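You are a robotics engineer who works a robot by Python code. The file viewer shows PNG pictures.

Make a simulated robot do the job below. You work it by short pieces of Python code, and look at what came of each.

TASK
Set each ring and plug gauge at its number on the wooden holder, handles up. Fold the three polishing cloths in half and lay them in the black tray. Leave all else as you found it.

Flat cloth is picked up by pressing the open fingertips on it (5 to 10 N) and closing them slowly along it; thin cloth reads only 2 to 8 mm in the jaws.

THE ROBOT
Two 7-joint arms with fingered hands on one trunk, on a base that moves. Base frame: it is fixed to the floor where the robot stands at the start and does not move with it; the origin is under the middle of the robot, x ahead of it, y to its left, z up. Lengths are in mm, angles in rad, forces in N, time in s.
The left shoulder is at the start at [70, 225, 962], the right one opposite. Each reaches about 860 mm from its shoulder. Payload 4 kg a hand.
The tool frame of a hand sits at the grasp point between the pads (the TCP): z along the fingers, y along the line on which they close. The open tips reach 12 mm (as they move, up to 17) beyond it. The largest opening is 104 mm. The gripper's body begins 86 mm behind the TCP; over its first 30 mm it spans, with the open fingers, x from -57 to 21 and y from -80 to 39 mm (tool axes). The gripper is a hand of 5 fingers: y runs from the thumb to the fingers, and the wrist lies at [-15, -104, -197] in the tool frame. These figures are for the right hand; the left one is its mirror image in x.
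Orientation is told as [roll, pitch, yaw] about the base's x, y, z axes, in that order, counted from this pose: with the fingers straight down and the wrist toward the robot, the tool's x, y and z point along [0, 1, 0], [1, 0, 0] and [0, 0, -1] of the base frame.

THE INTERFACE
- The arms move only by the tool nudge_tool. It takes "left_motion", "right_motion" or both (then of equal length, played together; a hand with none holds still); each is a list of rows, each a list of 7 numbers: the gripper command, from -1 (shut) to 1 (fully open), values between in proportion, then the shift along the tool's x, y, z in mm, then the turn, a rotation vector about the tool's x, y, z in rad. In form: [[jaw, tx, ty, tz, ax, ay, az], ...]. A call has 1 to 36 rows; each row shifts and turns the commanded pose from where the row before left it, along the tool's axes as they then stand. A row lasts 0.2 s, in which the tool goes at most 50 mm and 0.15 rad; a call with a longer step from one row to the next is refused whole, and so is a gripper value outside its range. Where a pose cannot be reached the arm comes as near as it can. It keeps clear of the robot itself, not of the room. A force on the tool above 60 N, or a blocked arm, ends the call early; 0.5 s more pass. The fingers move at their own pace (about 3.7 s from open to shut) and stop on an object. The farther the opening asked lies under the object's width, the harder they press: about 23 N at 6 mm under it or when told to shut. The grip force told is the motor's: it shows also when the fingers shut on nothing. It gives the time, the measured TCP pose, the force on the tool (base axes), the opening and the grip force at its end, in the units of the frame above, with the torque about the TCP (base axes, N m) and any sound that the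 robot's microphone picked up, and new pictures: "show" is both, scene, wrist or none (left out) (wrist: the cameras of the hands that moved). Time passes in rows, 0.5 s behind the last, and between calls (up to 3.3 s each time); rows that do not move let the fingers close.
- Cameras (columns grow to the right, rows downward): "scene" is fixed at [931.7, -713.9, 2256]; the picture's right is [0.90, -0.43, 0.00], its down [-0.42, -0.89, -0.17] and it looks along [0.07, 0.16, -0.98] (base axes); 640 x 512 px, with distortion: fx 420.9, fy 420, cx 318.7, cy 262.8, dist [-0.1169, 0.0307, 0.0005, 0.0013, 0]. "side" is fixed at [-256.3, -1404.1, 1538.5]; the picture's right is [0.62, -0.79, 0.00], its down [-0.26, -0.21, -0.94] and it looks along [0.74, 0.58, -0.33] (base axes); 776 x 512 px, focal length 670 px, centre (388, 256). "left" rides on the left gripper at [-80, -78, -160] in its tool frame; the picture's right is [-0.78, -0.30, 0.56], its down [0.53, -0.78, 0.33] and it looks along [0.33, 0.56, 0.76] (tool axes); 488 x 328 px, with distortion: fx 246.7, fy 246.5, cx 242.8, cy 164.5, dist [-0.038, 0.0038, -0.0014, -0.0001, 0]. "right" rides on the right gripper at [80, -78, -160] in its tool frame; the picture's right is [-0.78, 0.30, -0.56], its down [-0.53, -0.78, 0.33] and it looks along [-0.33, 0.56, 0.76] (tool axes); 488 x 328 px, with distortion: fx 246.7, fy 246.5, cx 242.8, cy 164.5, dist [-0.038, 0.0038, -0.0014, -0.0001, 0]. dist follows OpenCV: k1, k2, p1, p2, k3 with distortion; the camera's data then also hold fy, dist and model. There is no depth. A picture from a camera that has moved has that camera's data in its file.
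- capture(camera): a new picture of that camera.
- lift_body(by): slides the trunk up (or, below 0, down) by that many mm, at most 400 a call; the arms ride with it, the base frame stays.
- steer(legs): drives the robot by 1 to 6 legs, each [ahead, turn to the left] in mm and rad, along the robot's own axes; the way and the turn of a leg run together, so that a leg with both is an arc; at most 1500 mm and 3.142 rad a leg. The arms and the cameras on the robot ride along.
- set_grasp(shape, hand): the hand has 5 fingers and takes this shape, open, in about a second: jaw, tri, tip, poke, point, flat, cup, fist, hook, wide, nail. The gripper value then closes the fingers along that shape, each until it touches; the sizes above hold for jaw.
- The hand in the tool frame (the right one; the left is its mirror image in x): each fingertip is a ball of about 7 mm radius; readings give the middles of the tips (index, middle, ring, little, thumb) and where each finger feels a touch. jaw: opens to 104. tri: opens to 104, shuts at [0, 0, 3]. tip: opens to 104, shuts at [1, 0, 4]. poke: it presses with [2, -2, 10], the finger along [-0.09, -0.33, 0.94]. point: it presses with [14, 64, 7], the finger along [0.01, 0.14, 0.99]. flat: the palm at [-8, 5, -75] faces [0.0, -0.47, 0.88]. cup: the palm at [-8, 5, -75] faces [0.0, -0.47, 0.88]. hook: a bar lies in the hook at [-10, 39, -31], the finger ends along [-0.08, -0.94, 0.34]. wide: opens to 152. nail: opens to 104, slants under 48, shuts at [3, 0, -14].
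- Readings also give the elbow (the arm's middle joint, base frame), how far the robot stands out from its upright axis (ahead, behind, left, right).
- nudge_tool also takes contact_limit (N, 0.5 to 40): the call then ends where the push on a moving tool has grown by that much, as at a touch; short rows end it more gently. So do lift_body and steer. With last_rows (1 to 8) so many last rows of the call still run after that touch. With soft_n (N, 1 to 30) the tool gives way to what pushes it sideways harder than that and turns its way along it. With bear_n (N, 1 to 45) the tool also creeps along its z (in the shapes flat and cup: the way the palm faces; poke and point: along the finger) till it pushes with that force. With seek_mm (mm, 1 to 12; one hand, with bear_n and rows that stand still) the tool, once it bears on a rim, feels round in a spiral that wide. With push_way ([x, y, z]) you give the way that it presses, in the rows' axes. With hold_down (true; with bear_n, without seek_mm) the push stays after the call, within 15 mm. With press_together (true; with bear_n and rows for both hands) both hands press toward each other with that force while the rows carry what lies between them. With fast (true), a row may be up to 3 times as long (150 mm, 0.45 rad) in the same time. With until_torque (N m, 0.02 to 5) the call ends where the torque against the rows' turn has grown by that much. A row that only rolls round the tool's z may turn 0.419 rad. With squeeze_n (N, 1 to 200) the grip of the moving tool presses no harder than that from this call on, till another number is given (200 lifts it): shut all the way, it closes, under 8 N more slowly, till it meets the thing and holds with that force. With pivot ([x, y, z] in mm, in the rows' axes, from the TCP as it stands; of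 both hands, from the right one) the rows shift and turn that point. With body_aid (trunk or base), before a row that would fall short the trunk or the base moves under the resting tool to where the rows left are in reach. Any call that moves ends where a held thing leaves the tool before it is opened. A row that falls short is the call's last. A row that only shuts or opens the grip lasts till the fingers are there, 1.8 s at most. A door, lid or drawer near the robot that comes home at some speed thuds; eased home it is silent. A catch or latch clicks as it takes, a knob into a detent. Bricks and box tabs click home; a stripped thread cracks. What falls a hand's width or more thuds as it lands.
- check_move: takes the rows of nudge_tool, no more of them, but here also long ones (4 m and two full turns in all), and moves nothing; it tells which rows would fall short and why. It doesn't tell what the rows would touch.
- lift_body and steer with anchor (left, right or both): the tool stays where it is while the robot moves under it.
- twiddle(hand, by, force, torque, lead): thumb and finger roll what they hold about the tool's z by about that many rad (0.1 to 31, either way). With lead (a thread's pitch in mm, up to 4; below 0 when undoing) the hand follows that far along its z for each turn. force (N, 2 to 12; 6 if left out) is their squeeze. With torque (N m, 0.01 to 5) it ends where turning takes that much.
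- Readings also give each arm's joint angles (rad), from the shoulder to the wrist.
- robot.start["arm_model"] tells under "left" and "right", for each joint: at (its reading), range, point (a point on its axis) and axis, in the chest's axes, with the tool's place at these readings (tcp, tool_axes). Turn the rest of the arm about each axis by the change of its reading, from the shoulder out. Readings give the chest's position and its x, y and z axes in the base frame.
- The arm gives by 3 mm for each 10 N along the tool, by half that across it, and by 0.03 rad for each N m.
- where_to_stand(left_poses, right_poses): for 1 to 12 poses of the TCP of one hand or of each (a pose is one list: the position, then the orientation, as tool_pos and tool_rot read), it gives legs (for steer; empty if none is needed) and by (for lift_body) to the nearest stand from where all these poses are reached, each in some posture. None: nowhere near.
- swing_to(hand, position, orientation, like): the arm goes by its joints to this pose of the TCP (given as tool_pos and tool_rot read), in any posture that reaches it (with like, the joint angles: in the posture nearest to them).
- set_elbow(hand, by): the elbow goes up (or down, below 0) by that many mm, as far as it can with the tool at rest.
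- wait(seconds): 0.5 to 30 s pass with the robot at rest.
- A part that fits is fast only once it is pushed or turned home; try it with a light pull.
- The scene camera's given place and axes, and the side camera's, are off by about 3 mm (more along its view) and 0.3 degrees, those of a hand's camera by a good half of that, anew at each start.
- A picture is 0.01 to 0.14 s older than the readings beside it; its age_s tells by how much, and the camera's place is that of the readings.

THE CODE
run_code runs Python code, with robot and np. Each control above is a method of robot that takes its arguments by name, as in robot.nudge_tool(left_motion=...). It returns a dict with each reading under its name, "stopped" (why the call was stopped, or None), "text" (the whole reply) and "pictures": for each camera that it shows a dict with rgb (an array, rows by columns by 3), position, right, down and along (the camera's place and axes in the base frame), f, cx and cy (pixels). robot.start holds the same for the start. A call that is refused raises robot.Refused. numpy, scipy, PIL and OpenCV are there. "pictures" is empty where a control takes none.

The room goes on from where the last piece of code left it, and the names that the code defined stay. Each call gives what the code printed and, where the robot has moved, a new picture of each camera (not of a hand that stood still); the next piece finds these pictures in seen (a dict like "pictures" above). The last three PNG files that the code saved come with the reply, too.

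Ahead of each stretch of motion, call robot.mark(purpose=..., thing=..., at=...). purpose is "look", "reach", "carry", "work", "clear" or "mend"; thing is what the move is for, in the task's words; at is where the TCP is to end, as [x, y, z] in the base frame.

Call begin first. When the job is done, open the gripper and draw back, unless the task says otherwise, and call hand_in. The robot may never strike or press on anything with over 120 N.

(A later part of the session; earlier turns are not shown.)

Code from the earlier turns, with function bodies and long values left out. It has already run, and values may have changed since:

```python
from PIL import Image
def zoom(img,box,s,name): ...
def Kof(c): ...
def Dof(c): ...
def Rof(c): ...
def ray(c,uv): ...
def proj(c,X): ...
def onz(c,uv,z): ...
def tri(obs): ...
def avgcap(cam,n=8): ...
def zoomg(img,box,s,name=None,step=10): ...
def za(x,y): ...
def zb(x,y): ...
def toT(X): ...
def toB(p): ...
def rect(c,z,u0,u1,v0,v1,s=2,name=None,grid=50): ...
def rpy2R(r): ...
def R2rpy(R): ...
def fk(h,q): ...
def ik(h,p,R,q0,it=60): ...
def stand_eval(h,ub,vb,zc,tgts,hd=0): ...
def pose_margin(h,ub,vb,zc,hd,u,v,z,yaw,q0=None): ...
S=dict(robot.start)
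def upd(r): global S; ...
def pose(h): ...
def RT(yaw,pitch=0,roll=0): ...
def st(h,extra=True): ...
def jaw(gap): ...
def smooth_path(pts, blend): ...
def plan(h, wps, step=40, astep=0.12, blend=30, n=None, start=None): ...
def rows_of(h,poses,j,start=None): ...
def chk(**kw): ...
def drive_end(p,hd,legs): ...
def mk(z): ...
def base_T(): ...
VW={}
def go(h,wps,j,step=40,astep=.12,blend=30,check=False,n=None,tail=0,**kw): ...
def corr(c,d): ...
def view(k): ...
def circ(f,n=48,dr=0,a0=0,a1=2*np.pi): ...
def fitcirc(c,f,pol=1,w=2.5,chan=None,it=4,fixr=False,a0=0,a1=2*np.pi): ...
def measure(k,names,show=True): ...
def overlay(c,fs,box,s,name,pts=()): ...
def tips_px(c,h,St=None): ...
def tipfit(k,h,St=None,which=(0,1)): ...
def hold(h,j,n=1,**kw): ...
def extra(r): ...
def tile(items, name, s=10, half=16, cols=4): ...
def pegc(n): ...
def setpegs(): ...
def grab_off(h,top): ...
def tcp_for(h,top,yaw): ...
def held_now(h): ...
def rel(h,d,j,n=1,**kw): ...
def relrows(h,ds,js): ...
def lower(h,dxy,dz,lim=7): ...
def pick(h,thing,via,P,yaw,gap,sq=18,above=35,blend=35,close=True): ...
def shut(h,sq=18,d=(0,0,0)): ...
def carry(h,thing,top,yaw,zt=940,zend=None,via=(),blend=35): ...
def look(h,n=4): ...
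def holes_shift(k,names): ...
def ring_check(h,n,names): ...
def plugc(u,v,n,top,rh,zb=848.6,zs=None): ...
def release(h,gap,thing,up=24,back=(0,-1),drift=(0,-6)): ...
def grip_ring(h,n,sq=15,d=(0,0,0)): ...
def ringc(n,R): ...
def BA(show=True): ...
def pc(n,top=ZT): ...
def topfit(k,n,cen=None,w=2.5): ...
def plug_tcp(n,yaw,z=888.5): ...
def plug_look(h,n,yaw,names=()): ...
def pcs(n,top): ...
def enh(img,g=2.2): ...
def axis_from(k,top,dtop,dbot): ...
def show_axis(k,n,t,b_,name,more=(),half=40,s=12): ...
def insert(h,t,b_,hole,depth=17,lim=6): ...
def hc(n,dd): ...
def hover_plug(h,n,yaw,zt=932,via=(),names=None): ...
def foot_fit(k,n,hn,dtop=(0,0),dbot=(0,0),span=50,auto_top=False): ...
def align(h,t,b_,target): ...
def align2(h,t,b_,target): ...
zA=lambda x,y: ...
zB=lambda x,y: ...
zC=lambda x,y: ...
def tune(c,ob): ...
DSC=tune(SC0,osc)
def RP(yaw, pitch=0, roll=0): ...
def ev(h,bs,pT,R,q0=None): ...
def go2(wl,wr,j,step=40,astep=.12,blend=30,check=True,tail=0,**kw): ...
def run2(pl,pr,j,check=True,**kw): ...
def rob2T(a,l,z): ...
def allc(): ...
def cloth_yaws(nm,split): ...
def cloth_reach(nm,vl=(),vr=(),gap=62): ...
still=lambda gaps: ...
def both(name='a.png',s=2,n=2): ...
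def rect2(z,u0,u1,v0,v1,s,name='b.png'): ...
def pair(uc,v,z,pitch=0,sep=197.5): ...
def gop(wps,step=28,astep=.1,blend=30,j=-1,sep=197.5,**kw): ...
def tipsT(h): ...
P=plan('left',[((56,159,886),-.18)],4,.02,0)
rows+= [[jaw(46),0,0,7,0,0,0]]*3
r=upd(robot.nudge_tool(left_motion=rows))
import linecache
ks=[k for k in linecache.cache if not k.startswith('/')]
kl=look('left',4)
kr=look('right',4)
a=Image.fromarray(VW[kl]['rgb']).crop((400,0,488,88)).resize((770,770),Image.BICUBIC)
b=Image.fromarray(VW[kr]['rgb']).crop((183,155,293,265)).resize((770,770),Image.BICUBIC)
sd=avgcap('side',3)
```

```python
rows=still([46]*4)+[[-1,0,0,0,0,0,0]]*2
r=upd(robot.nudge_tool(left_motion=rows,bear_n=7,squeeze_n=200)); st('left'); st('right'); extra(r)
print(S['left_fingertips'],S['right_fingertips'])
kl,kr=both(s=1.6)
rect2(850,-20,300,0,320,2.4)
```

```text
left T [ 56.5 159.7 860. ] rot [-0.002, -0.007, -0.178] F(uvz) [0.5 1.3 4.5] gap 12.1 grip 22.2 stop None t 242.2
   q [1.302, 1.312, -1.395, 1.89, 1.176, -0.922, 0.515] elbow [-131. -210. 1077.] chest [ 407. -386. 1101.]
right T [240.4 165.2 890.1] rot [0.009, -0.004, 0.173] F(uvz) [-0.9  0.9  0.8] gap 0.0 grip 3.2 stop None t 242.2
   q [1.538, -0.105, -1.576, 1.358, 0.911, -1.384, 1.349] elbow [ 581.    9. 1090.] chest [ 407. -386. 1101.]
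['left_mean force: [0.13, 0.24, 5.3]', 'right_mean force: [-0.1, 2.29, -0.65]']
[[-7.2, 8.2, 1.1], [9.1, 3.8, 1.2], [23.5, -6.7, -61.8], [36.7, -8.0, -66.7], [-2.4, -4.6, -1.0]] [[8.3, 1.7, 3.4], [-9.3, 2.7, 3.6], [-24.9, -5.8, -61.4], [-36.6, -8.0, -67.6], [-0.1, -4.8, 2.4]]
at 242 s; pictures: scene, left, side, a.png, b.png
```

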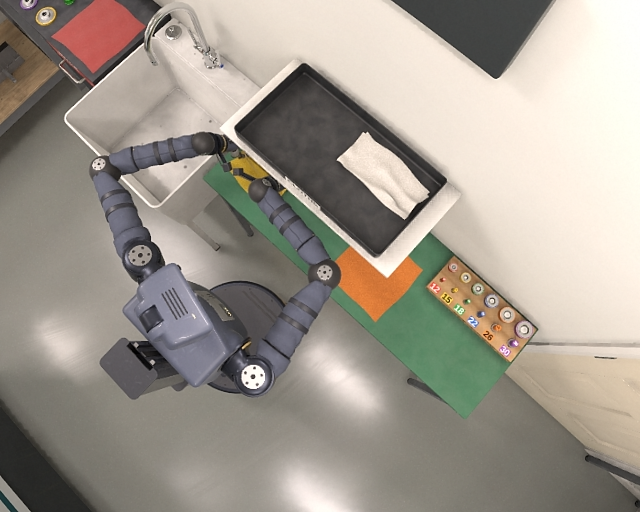

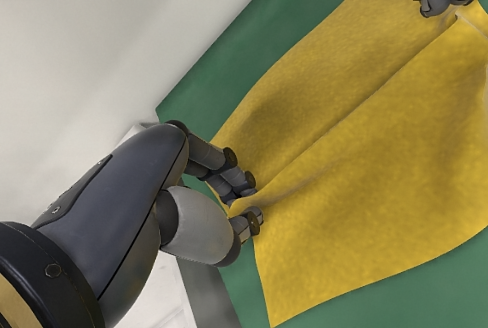

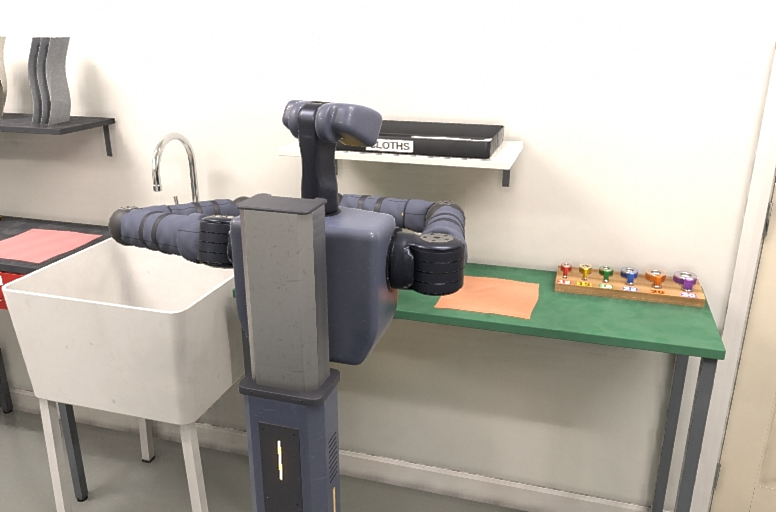

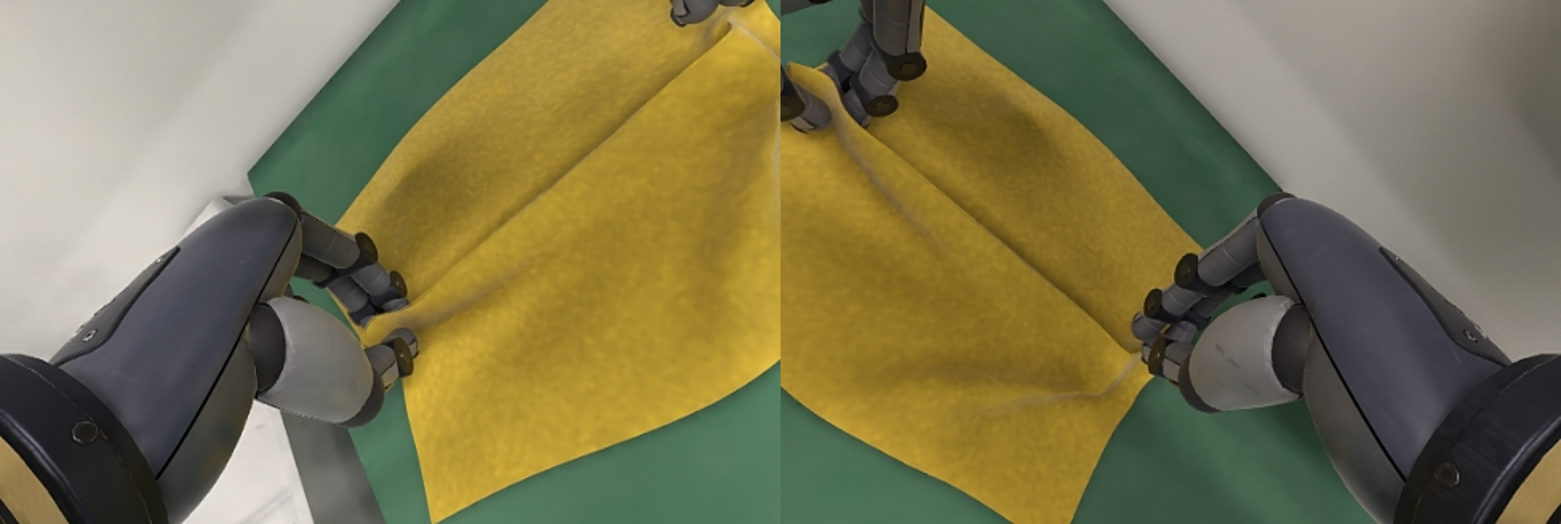

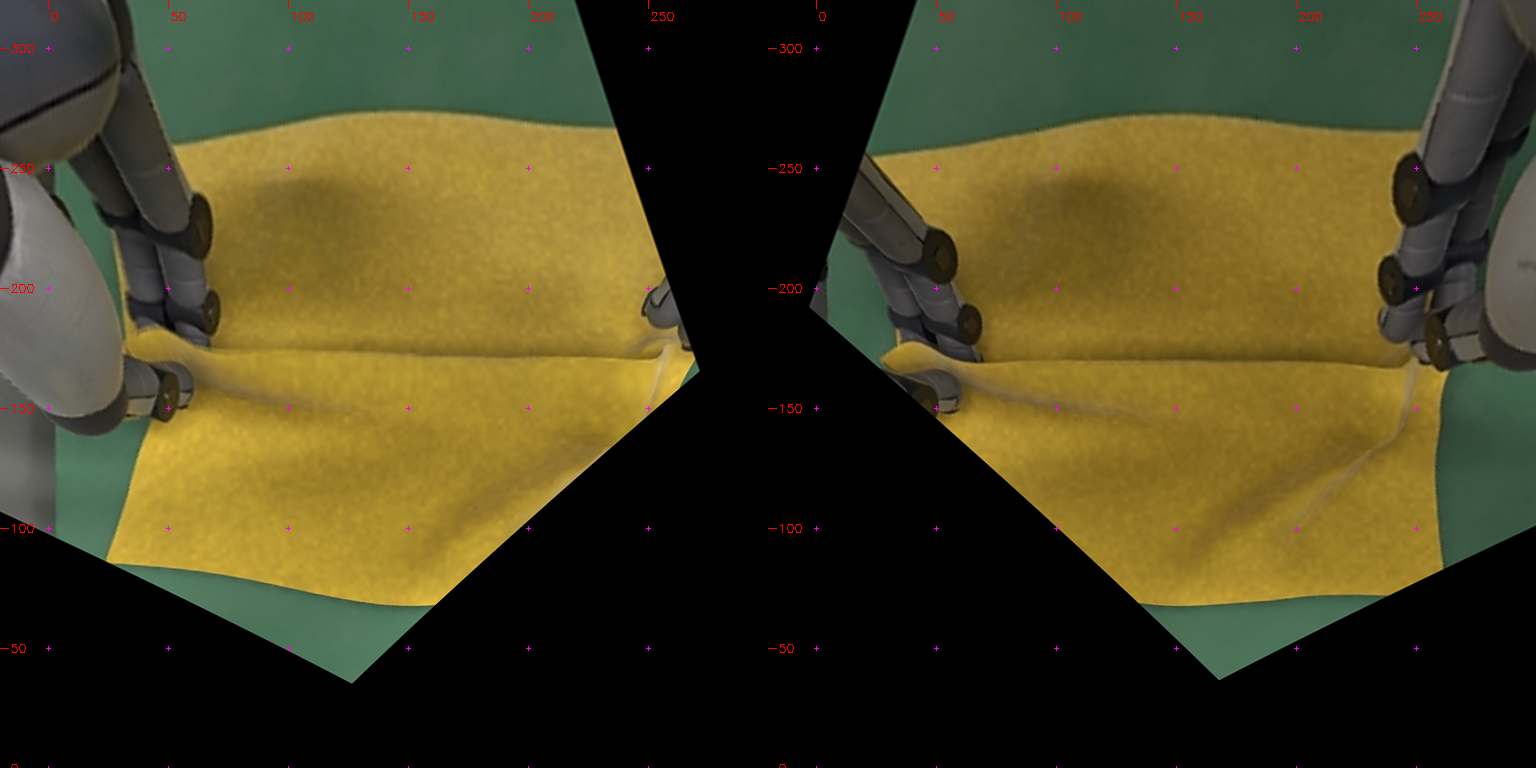

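```python
robot.mark(purpose='work',thing='yellow polishing cloth (fold)',at=toB([54,160,912]).tolist())
dl=[(0,0,8),(0,0,10),(-1,0,12),(-1,0,11),(-1,0,11)]; dr=[(0,0,0),(0,0,0),(0,0,4),(0,0,8),(0,0,10)]
r=upd(robot.nudge_tool(left_motion=relrows('left',dl,[-1]*5),right_motion=relrows('right',dr,[-1]*5))); st('left'); st('right'); extra(r)
print(S['left_fingertips'],S['right_fingertips'])
kl,kr=both(s=1.6)
rect2(850,-20,300,0,320,2.4)
```

```text
left T [ 53.3 159.8 909.4] rot [-0.002, -0.002, -0.178] F(uvz) [ 0.8 -1.1 -2.7] gap 0.0 grip 22.8 stop None t 244.0
   q [1.375, 1.319, -1.326, 1.894, 1.272, -1.045, 0.463] elbow [-131. -211. 1086.] chest [ 407. -385. 1101.]
right T [240.6 166.1 912. ] rot [0.009, -0.004, 0.173] F(uvz) [-1.2  0.9 -2.8] gap 0.0 grip 2.8 stop None t 244.0
   q [1.567, -0.105, -1.541, 1.356, 0.937, -1.412, 1.326] elbow [ 581.    9. 1100.] chest [ 407. -385. 1101.]
[]
[[-7.8, 6.5, 3.9], [9.9, -2.3, 3.0], [24.0, -4.0, -66.0], [37.1, -5.3, -71.1], [-3.8, -6.1, 0.9]] [[8.3, 1.7, 3.4], [-9.3, 2.7, 3.6], [-24.9, -5.8, -61.4], [-36.6, -8.0, -67.6], [-0.1, -4.8, 2.4]]
at 244 s; pictures: scene, right, left, side, a.png, b.png
```

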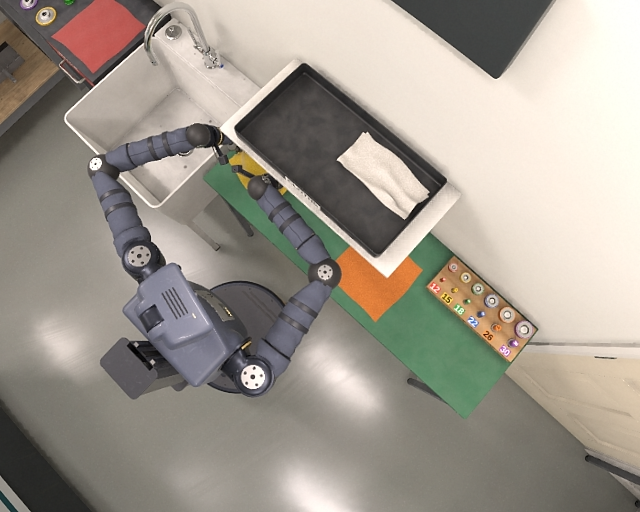

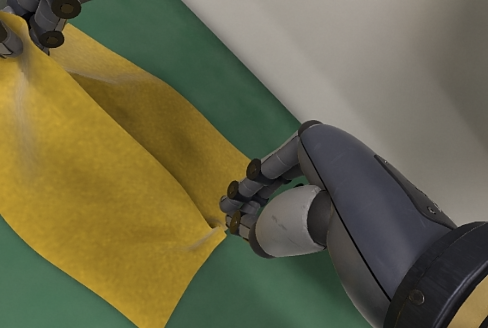

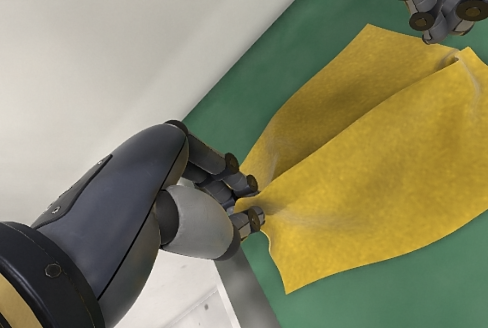

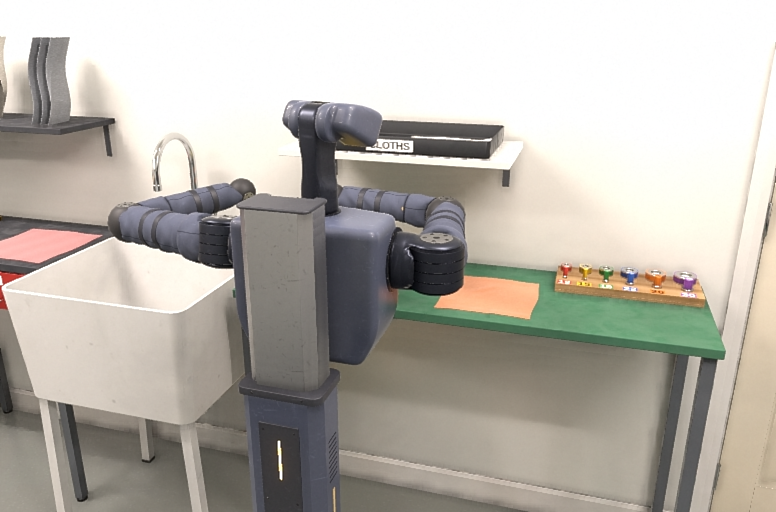

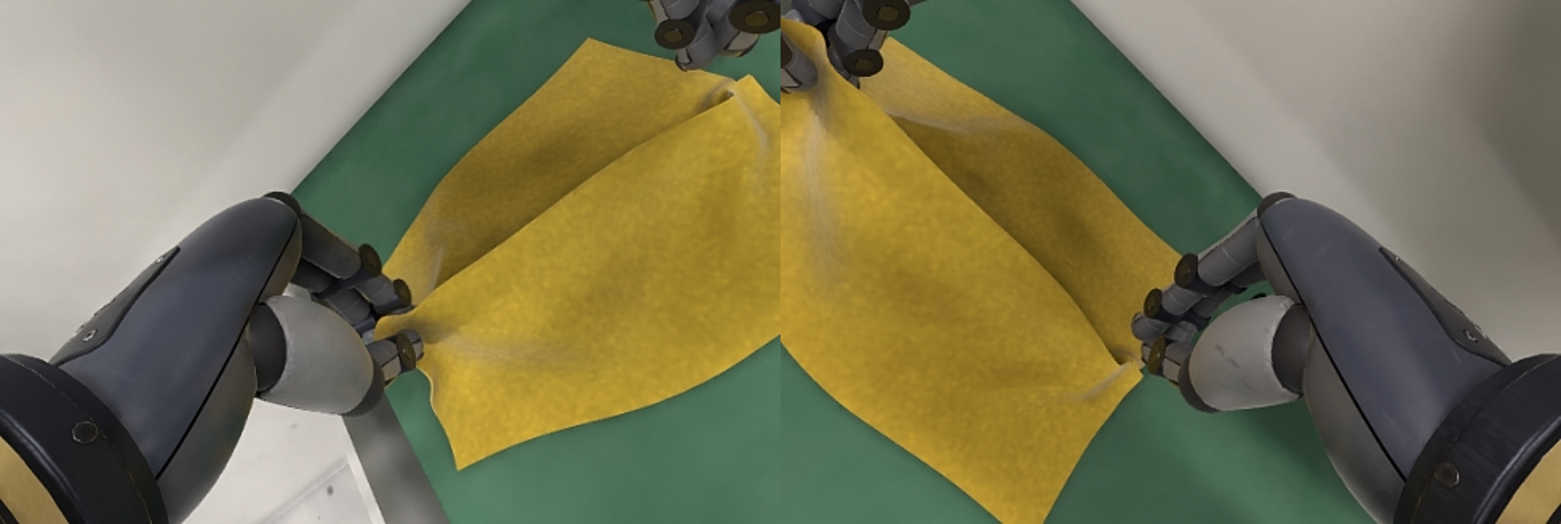

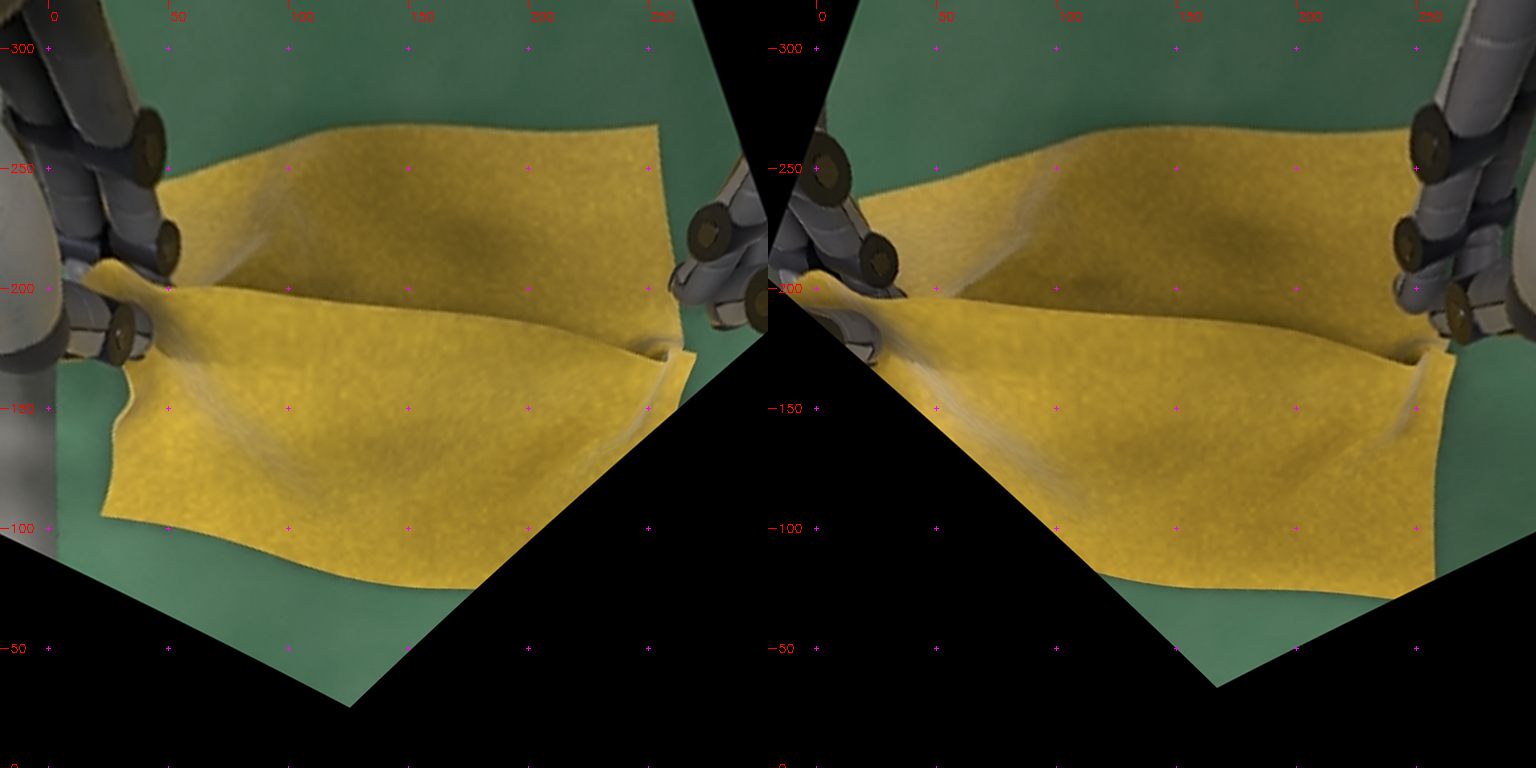

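```python
robot.mark(purpose='mend',thing='yellow polishing cloth',at=toB([234,174,861]).tolist())
P=plan('right',[((234,174,898),.18)],4,.02,0)
rows=rows_of('right',P,jaw(48))+still([48])
rows+= [[jaw(48),0,0,11,0,0,0]]*3
print(robot.check_move(right_motion=rows)['text'][:60])
r=upd(robot.nudge_tool(right_motion=rows)); st('left'); st('right'); extra(r)
print(tipsT('right').round(1)[[0,1,4]].tolist())
kl,kr=both(s=1.6)
rect2(850,-20,300,0,320,2.4)
```

```text
every row is in reach
right fingertips at the last pose, as 
left T [ 53.3 159.7 909.2] rot [-0.002, -0.002, -0.178] F(uvz) [ 0.6 -1.1 -2.6] gap 0.0 grip 23.2 stop None t 246.5
   q [1.377, 1.321, -1.326, 1.894, 1.272, -1.045, 0.463] elbow [-131. -211. 1085.] chest [ 407. -385. 1100.]
right T [233.1 173.5 864.8] rot [0.003, 0.007, 0.182] F(uvz) [-0.1  2.6 -2.1] gap 47.1 grip 0.0 stop None t 246.5
   q [1.503, -0.138, -1.606, 1.283, 0.897, -1.332, 1.325] elbow [ 570.    7. 1078.] chest [ 407. -385. 1100.]
[]
[[218.8, 202.7, 860.7], [236.0, 205.2, 860.1], [239.2, 142.9, 861.3]]
at 247 s; pictures: scene, right, side, a.png, b.png
```

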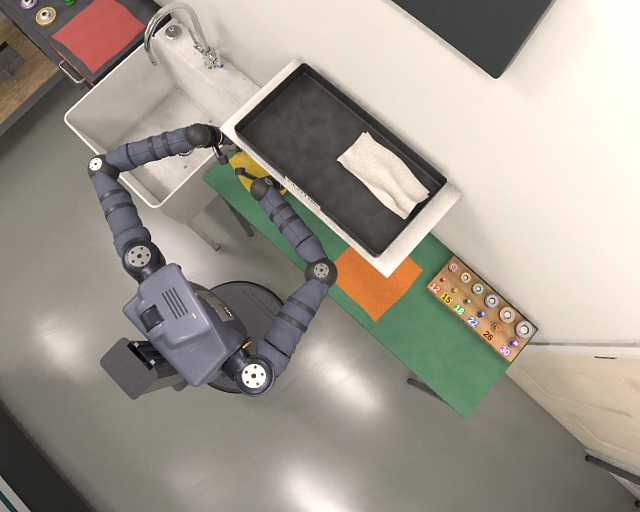

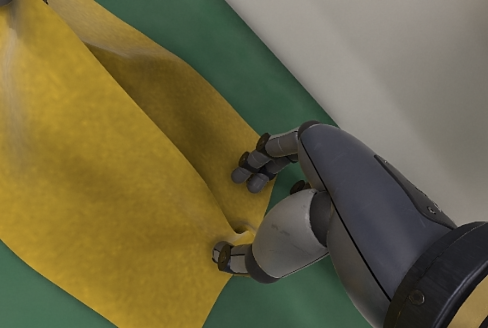

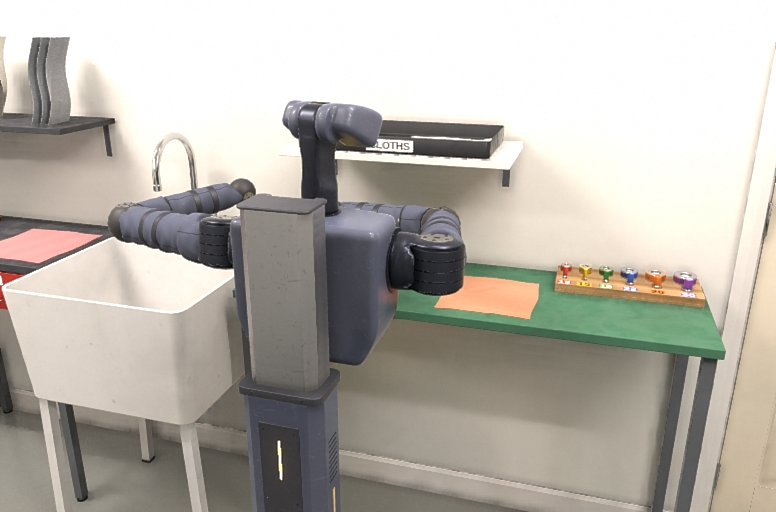

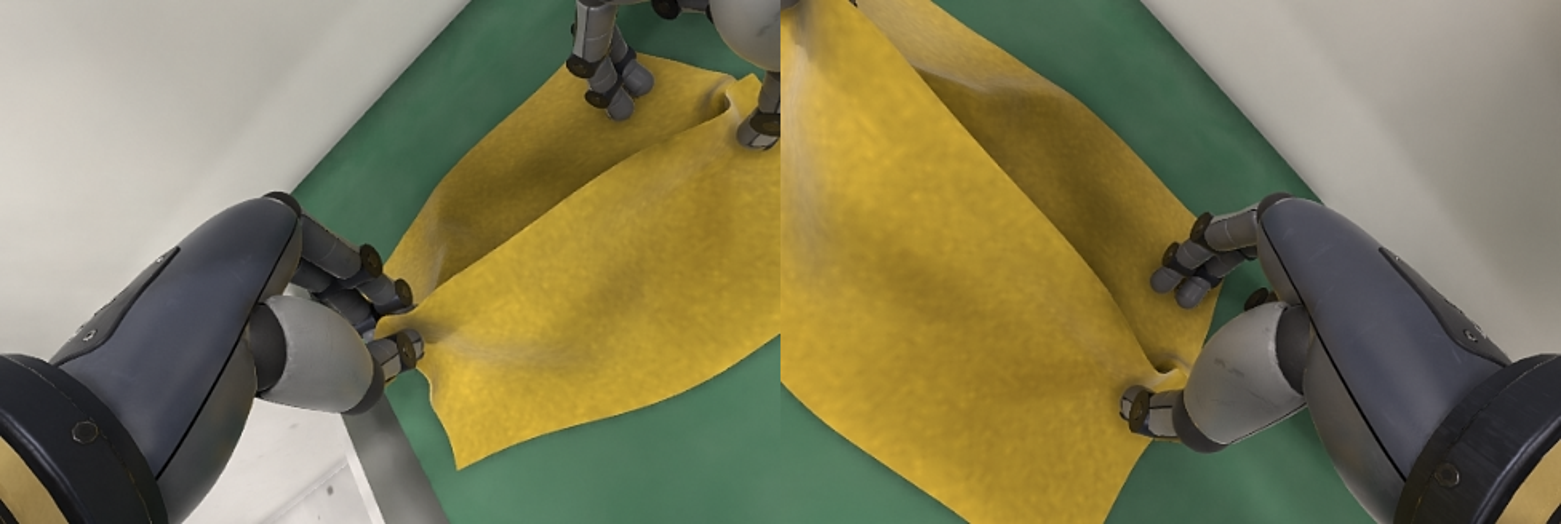

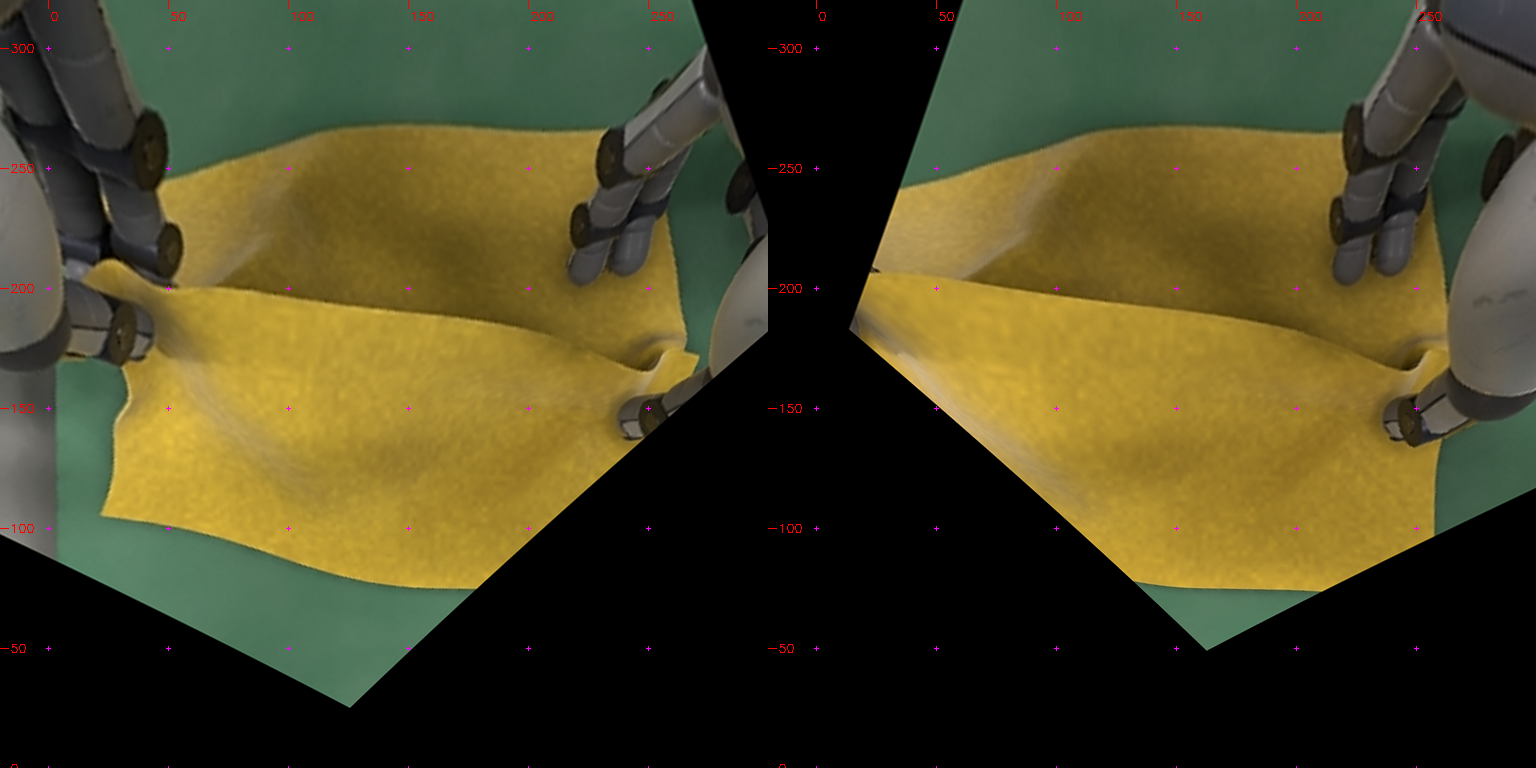

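```python
rows=still([48]*4)+[[-1,0,0,0,0,0,0]]*2
r=upd(robot.nudge_tool(right_motion=rows,bear_n=7,squeeze_n=200)); st('left'); st('right'); extra(r)
print(S['left_fingertips'],S['right_fingertips'])
kl,kr=both(s=1.6)
rect2(850,-20,300,0,320,2.4)
```

```text
left T [ 54.4 158.7 910.4] rot [-0.002, -0.003, -0.178] F(uvz) [ 1.5 -0.6 -1.9] gap 0.0 grip 23.2 stop None t 249.4
   q [1.377, 1.321, -1.326, 1.894, 1.272, -1.045, 0.463] elbow [-131. -211. 1086.] chest [ 408. -387. 1100.]
right T [235.2 173.3 860.9] rot [0.005, 0.0, 0.182] F(uvz) [1.7 0.1 6.9] gap 13.4 grip 22.6 stop None t 249.4
   q [1.492, -0.133, -1.611, 1.286, 0.881, -1.326, 1.33] elbow [ 571.    6. 1074.] chest [ 408. -387. 1100.]
['left_mean force: [-0.18, -1.45, -2.48]', 'right_mean force: [0.11, 0.21, 5.66]']
[[-8.8, 5.8, 4.5], [9.9, -2.3, 3.0], [24.0, -4.0, -66.0], [37.1, -5.3, -71.1], [-4.0, -6.2, 2.1]] [[8.8, 6.1, 3.4], [-9.1, 13.4, -0.3], [-23.6, -7.1, -61.7], [-35.7, -8.5, -66.9], [0.8, -6.6, -0.3]]
at 250 s; pictures: scene, right, side, a.png, b.png
```

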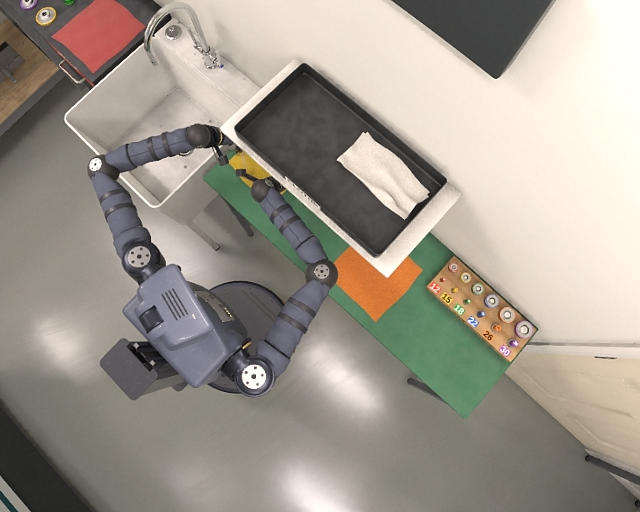

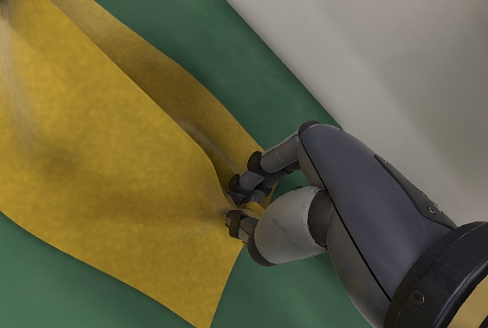

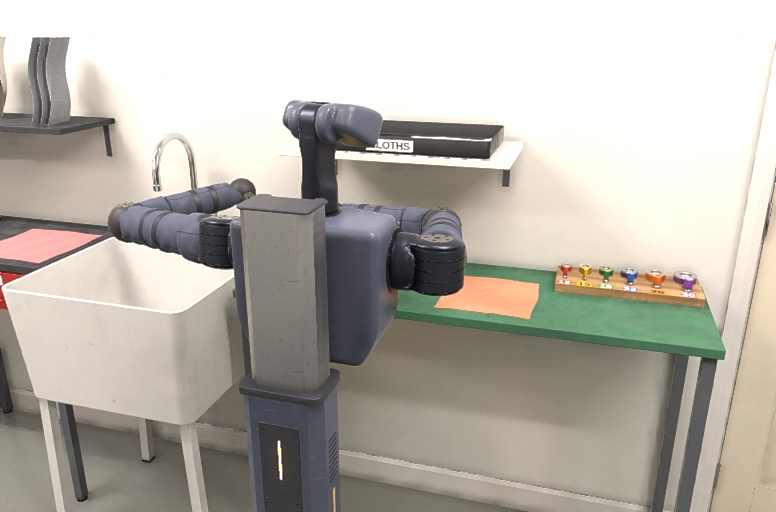

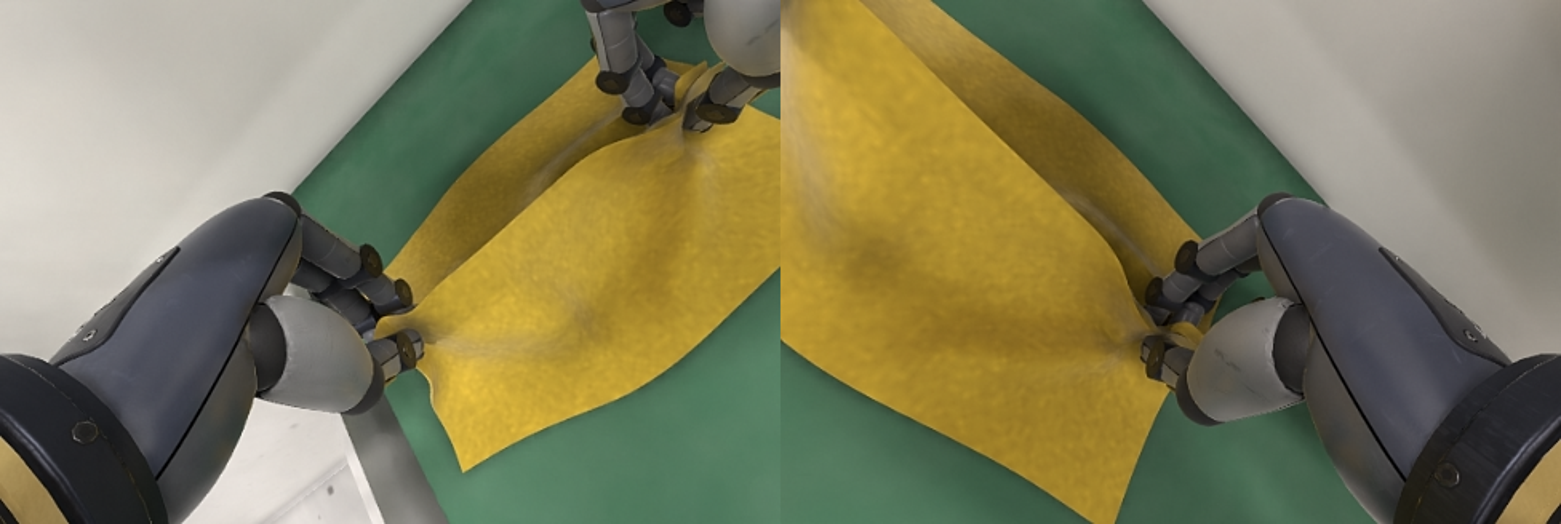

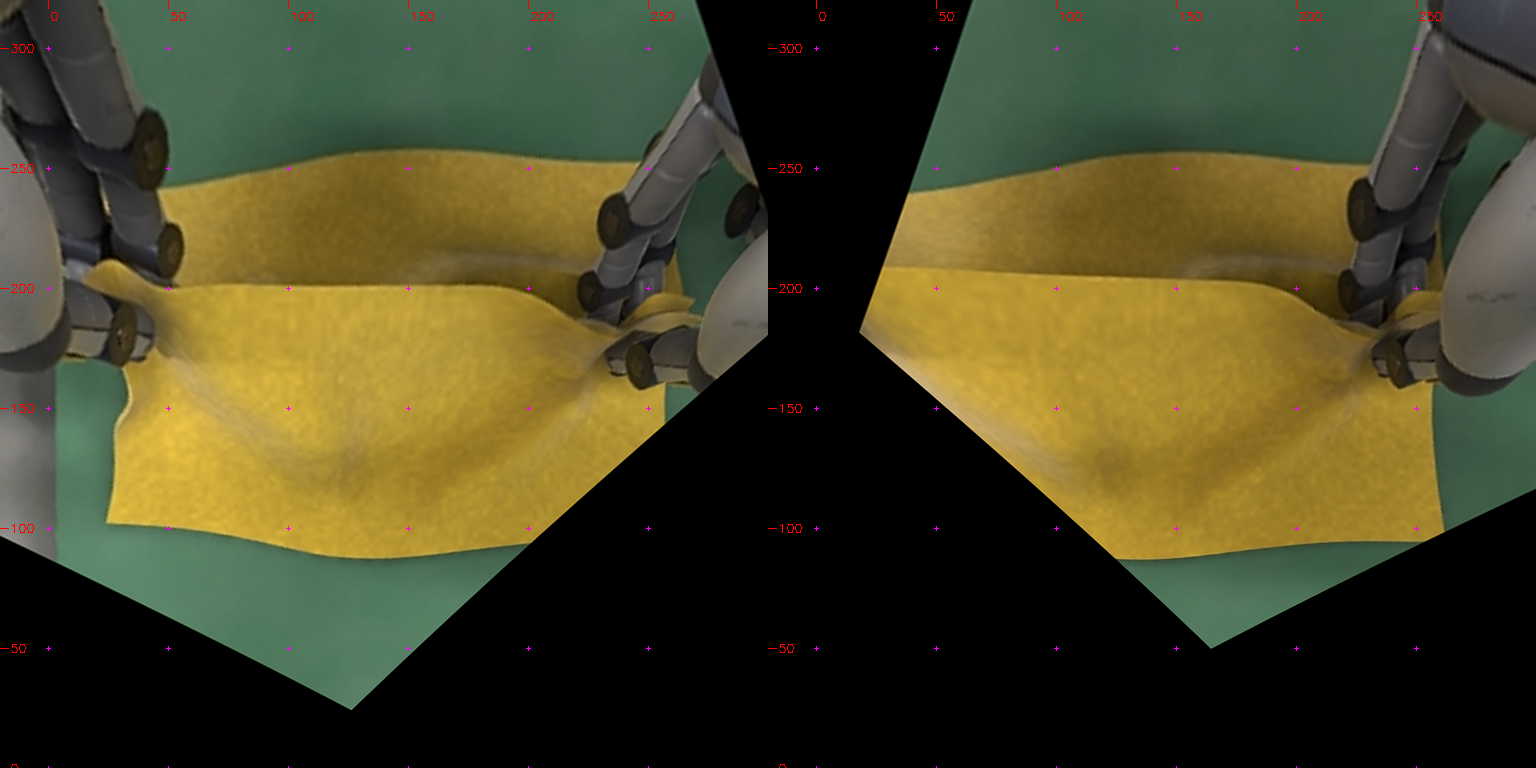

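```python
YS=.18
def pair(uc,v,z,pitch=0,sep=197.5):
    return ((uc-sep/2,v,z),RP(-YS,pitch)),((uc+sep/2,v,z),RP(YS,pitch))
robot.mark(purpose='work',thing='yellow polishing cloth (fold)',at=toB([53,165,950]).tolist())
dl=[(0,0,0),(0,0,0),(0,1,0),(0,1,4),(0,1,8),(0,1,12),(0,1,12),(0,1,6)]
dr=[(0,0,0),(0,0,8),(0,-1,10),(0,-1,14),(0,-2,17),(1,-2,18),(1,-1,15),(0,-1,8)]
r=upd(robot.nudge_tool(left_motion=relrows('left',dl,[-1]*8),right_motion=relrows('right',dr,[-1]*8))); st('left'); st('right'); extra(r)
print(S['left_fingertips'],S['right_fingertips'])
kl,kr=both(s=1.6)
```

```text
left T [ 53.6 165.5 951.8] rot [-0.003, -0.003, -0.178] F(uvz) [ 2.  -1.3 -2.9] gap 0.0 grip 23.2 stop None t 251.9
   q [1.445, 1.292, -1.271, 1.861, 1.333, -1.154, 0.428] elbow [-129. -202. 1093.] chest [ 407. -385. 1101.]
right T [235.2 164.8 946.6] rot [0.003, 0.005, 0.182] F(uvz) [-1.5 -0.  -0.3] gap 0.7 grip 23.2 stop None t 251.9
   q [1.625, -0.127, -1.497, 1.323, 0.997, -1.45, 1.278] elbow [ 574.    8. 1120.] chest [ 407. -385. 1101.]
[]
[[-8.8, 5.8, 4.5], [9.9, -2.3, 3.0], [24.0, -4.0, -66.0], [37.1, -5.3, -71.1], [-4.0, -6.2, 2.1]] [[9.8, 1.2, 4.2], [-7.9, 11.6, 1.4], [-24.9, -4.7, -65.7], [-37.6, -5.7, -69.8], [-2.3, -3.2, -0.1]]
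at 252 s; pictures: scene, right, left, side, a.png
```

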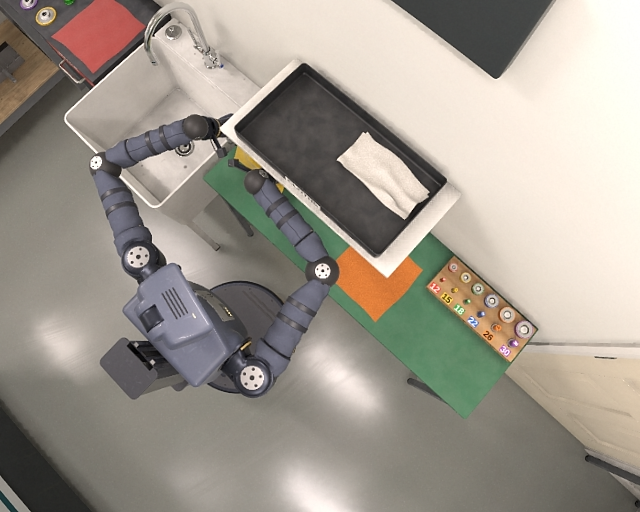

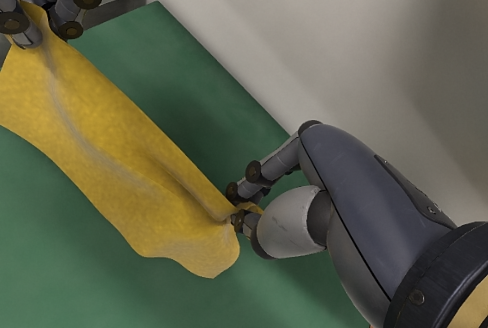

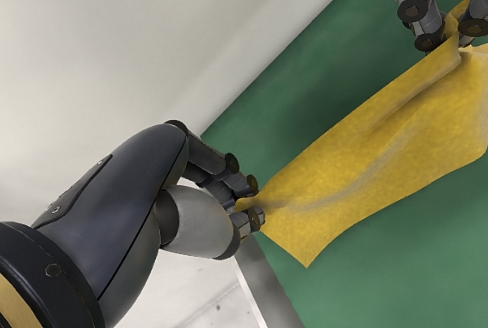

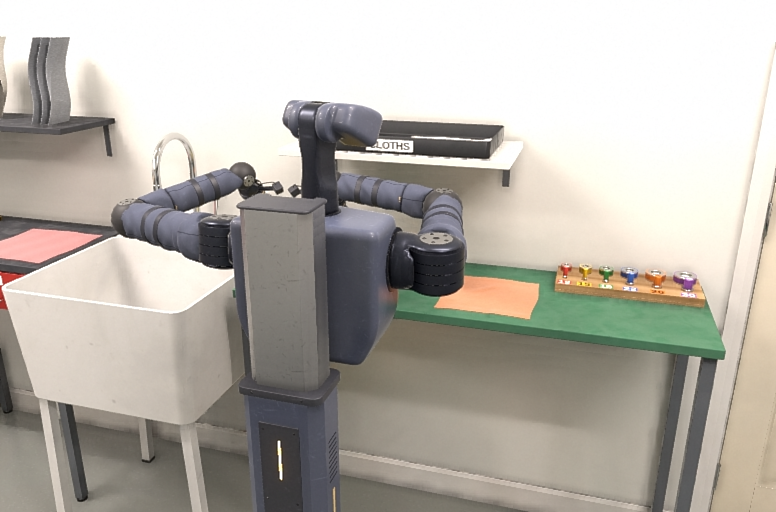

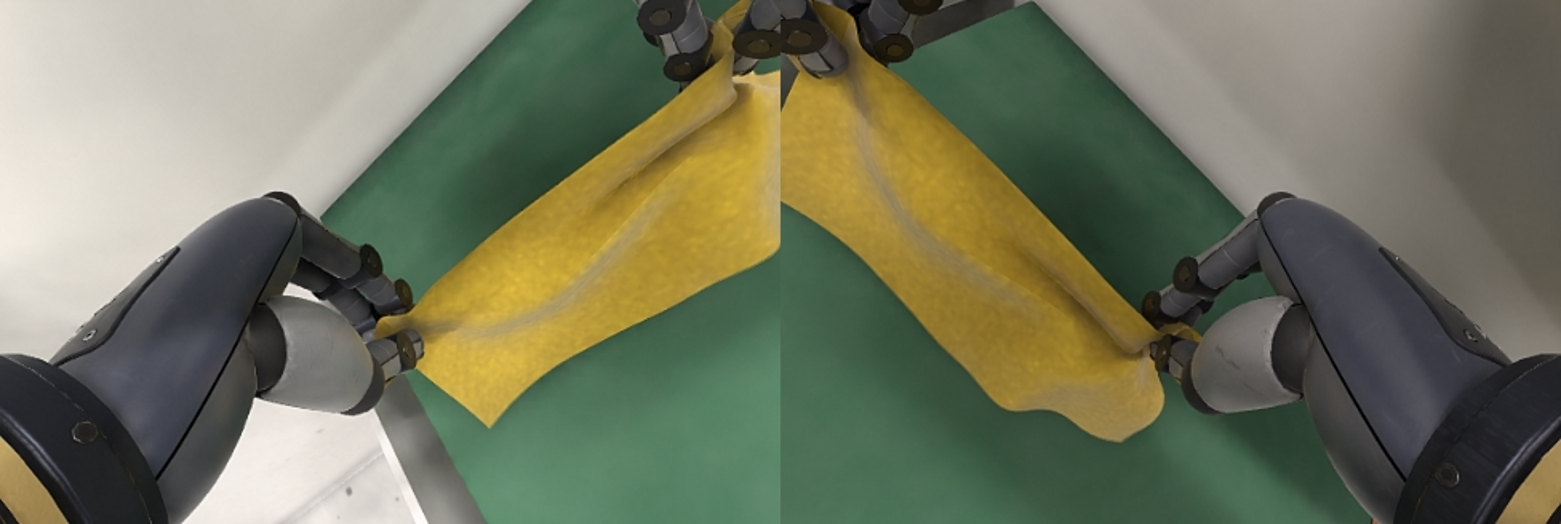

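```python
SEP=183
robot.mark(purpose='carry',thing='yellow polishing cloth',at=toB([292-SEP/2,252,1246]).tolist())
r=gop([(160,128,972,0),(292,22,985,0)],step=28,sep=SEP)
if r is not None and r['stopped'] is None:
    r=upd(robot.lift_body(by=338)); st('left'); st('right'); extra(r)
kl,kr=both(s=1.6)
```

```text
left T [200.   21.8 984.2] rot [0.002, 0.004, -0.178] F(uvz) [ 0.5 -0.4 -0.2] gap 0.0 grip 23.0 stop None t 254.6
   q [1.581, 1.208, -1.227, 2.47, 1.281, -1.491, 1.082] elbow [-118. -177. 1110.] chest [ 407. -385. 1102.]
right T [383.4  22.5 985.3] rot [-0.003, -0.002, 0.18] F(uvz) [-1.6 -0.7 -1. ] gap 1.8 grip 23.2 stop None t 254.6
   q [1.745, 0.311, -1.438, 2.178, 1.168, -1.695, 1.635] elbow [ 717.   -3. 1160.] chest [ 407. -385. 1102.]
[]
left T [ 199.8   22.7 1321.7] rot [0.002, 0.005, -0.178] F(uvz) [ 2.4 -0.4 -1.3] gap 0.0 grip 22.9 stop None t 259.6
   q [1.6, 1.208, -1.239, 2.464, 1.292, -1.489, 1.08] elbow [-118. -177. 1448.] chest [ 407. -385. 1438.]
right T [ 383.7   22.7 1322. ] rot [-0.003, 0.002, 0.182] F(uvz) [-3.1  0.9 -2.6] gap 1.8 grip 22.9 stop None t 259.6
   q [1.754, 0.312, -1.442, 2.176, 1.176, -1.689, 1.637] elbow [ 718.   -4. 1499.] chest [ 407. -385. 1438.]
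[]
at 260 s; pictures: scene, right, left, side, a.png
```

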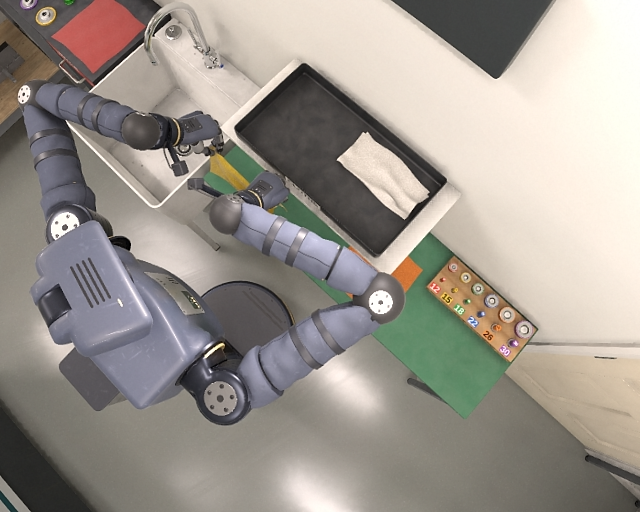

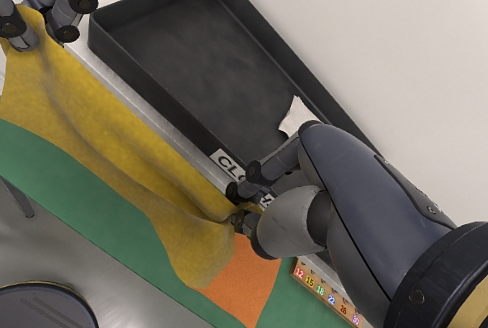

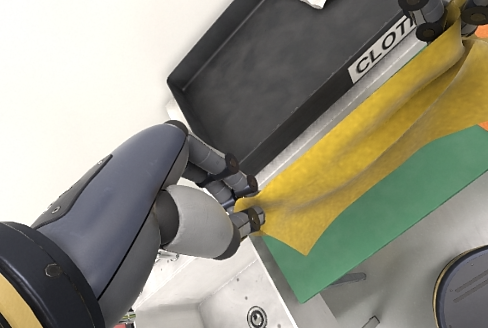

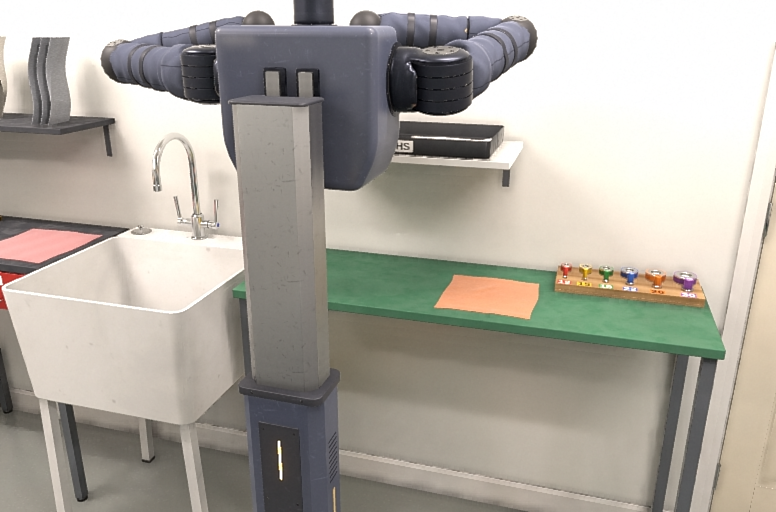

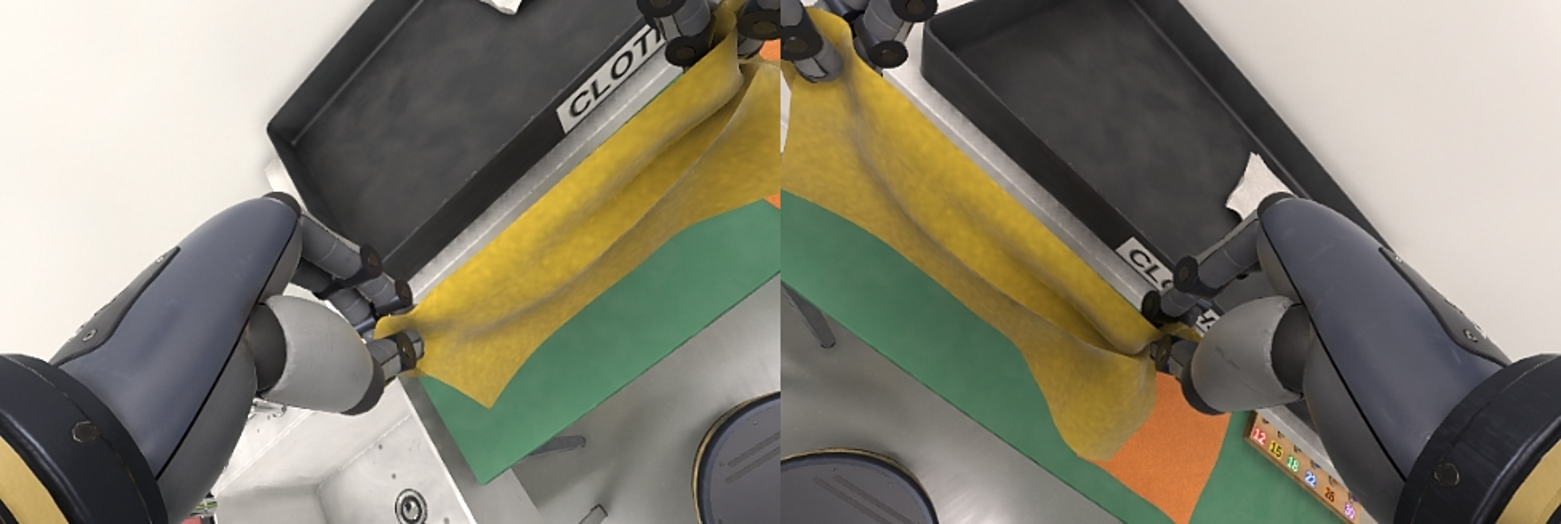

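```python
r=gop([(292,35,1388,0),(292,250,1388,.4),(292,344,1378,.45),(292,350,1345,.45)],step=30,tail=2,sep=SEP)
kl,kr=both(s=1.6)
rect(corr(avgcap('scene',3),DSC),1240,120,720,60,430,2,'c.png')
rect2(1245,140,460,200,420,2.4)
```

```text
left T [ 202.1  349.7 1345.5] rot [0.087, -0.438, -0.202] F(uvz) [2.4 0.3 0.3] gap 0.0 grip 23.0 stop None t 263.6
   q [1.477, 0.757, -1.304, 1.531, 0.766, -0.922, 0.737] elbow [ -27.  -60. 1421.] chest [ 407. -385. 1439.]
right T [ 384.6  349.7 1347. ] rot [-0.084, -0.445, 0.194] F(uvz) [-1.   1.3 -2.8] gap 1.6 grip 23.1 stop None t 263.6
   q [1.662, 0.201, -1.58, 1.285, 0.661, -1.052, 1.143] elbow [ 681.    9. 1469.] chest [ 407. -385. 1439.]
['left_mean force: [0.24, -1.42, 0.4]', 'right_mean force: [0.83, 1.66, -2.33]']
at 264 s; pictures: scene, right, left, side, a.png, c.png, b.png
```

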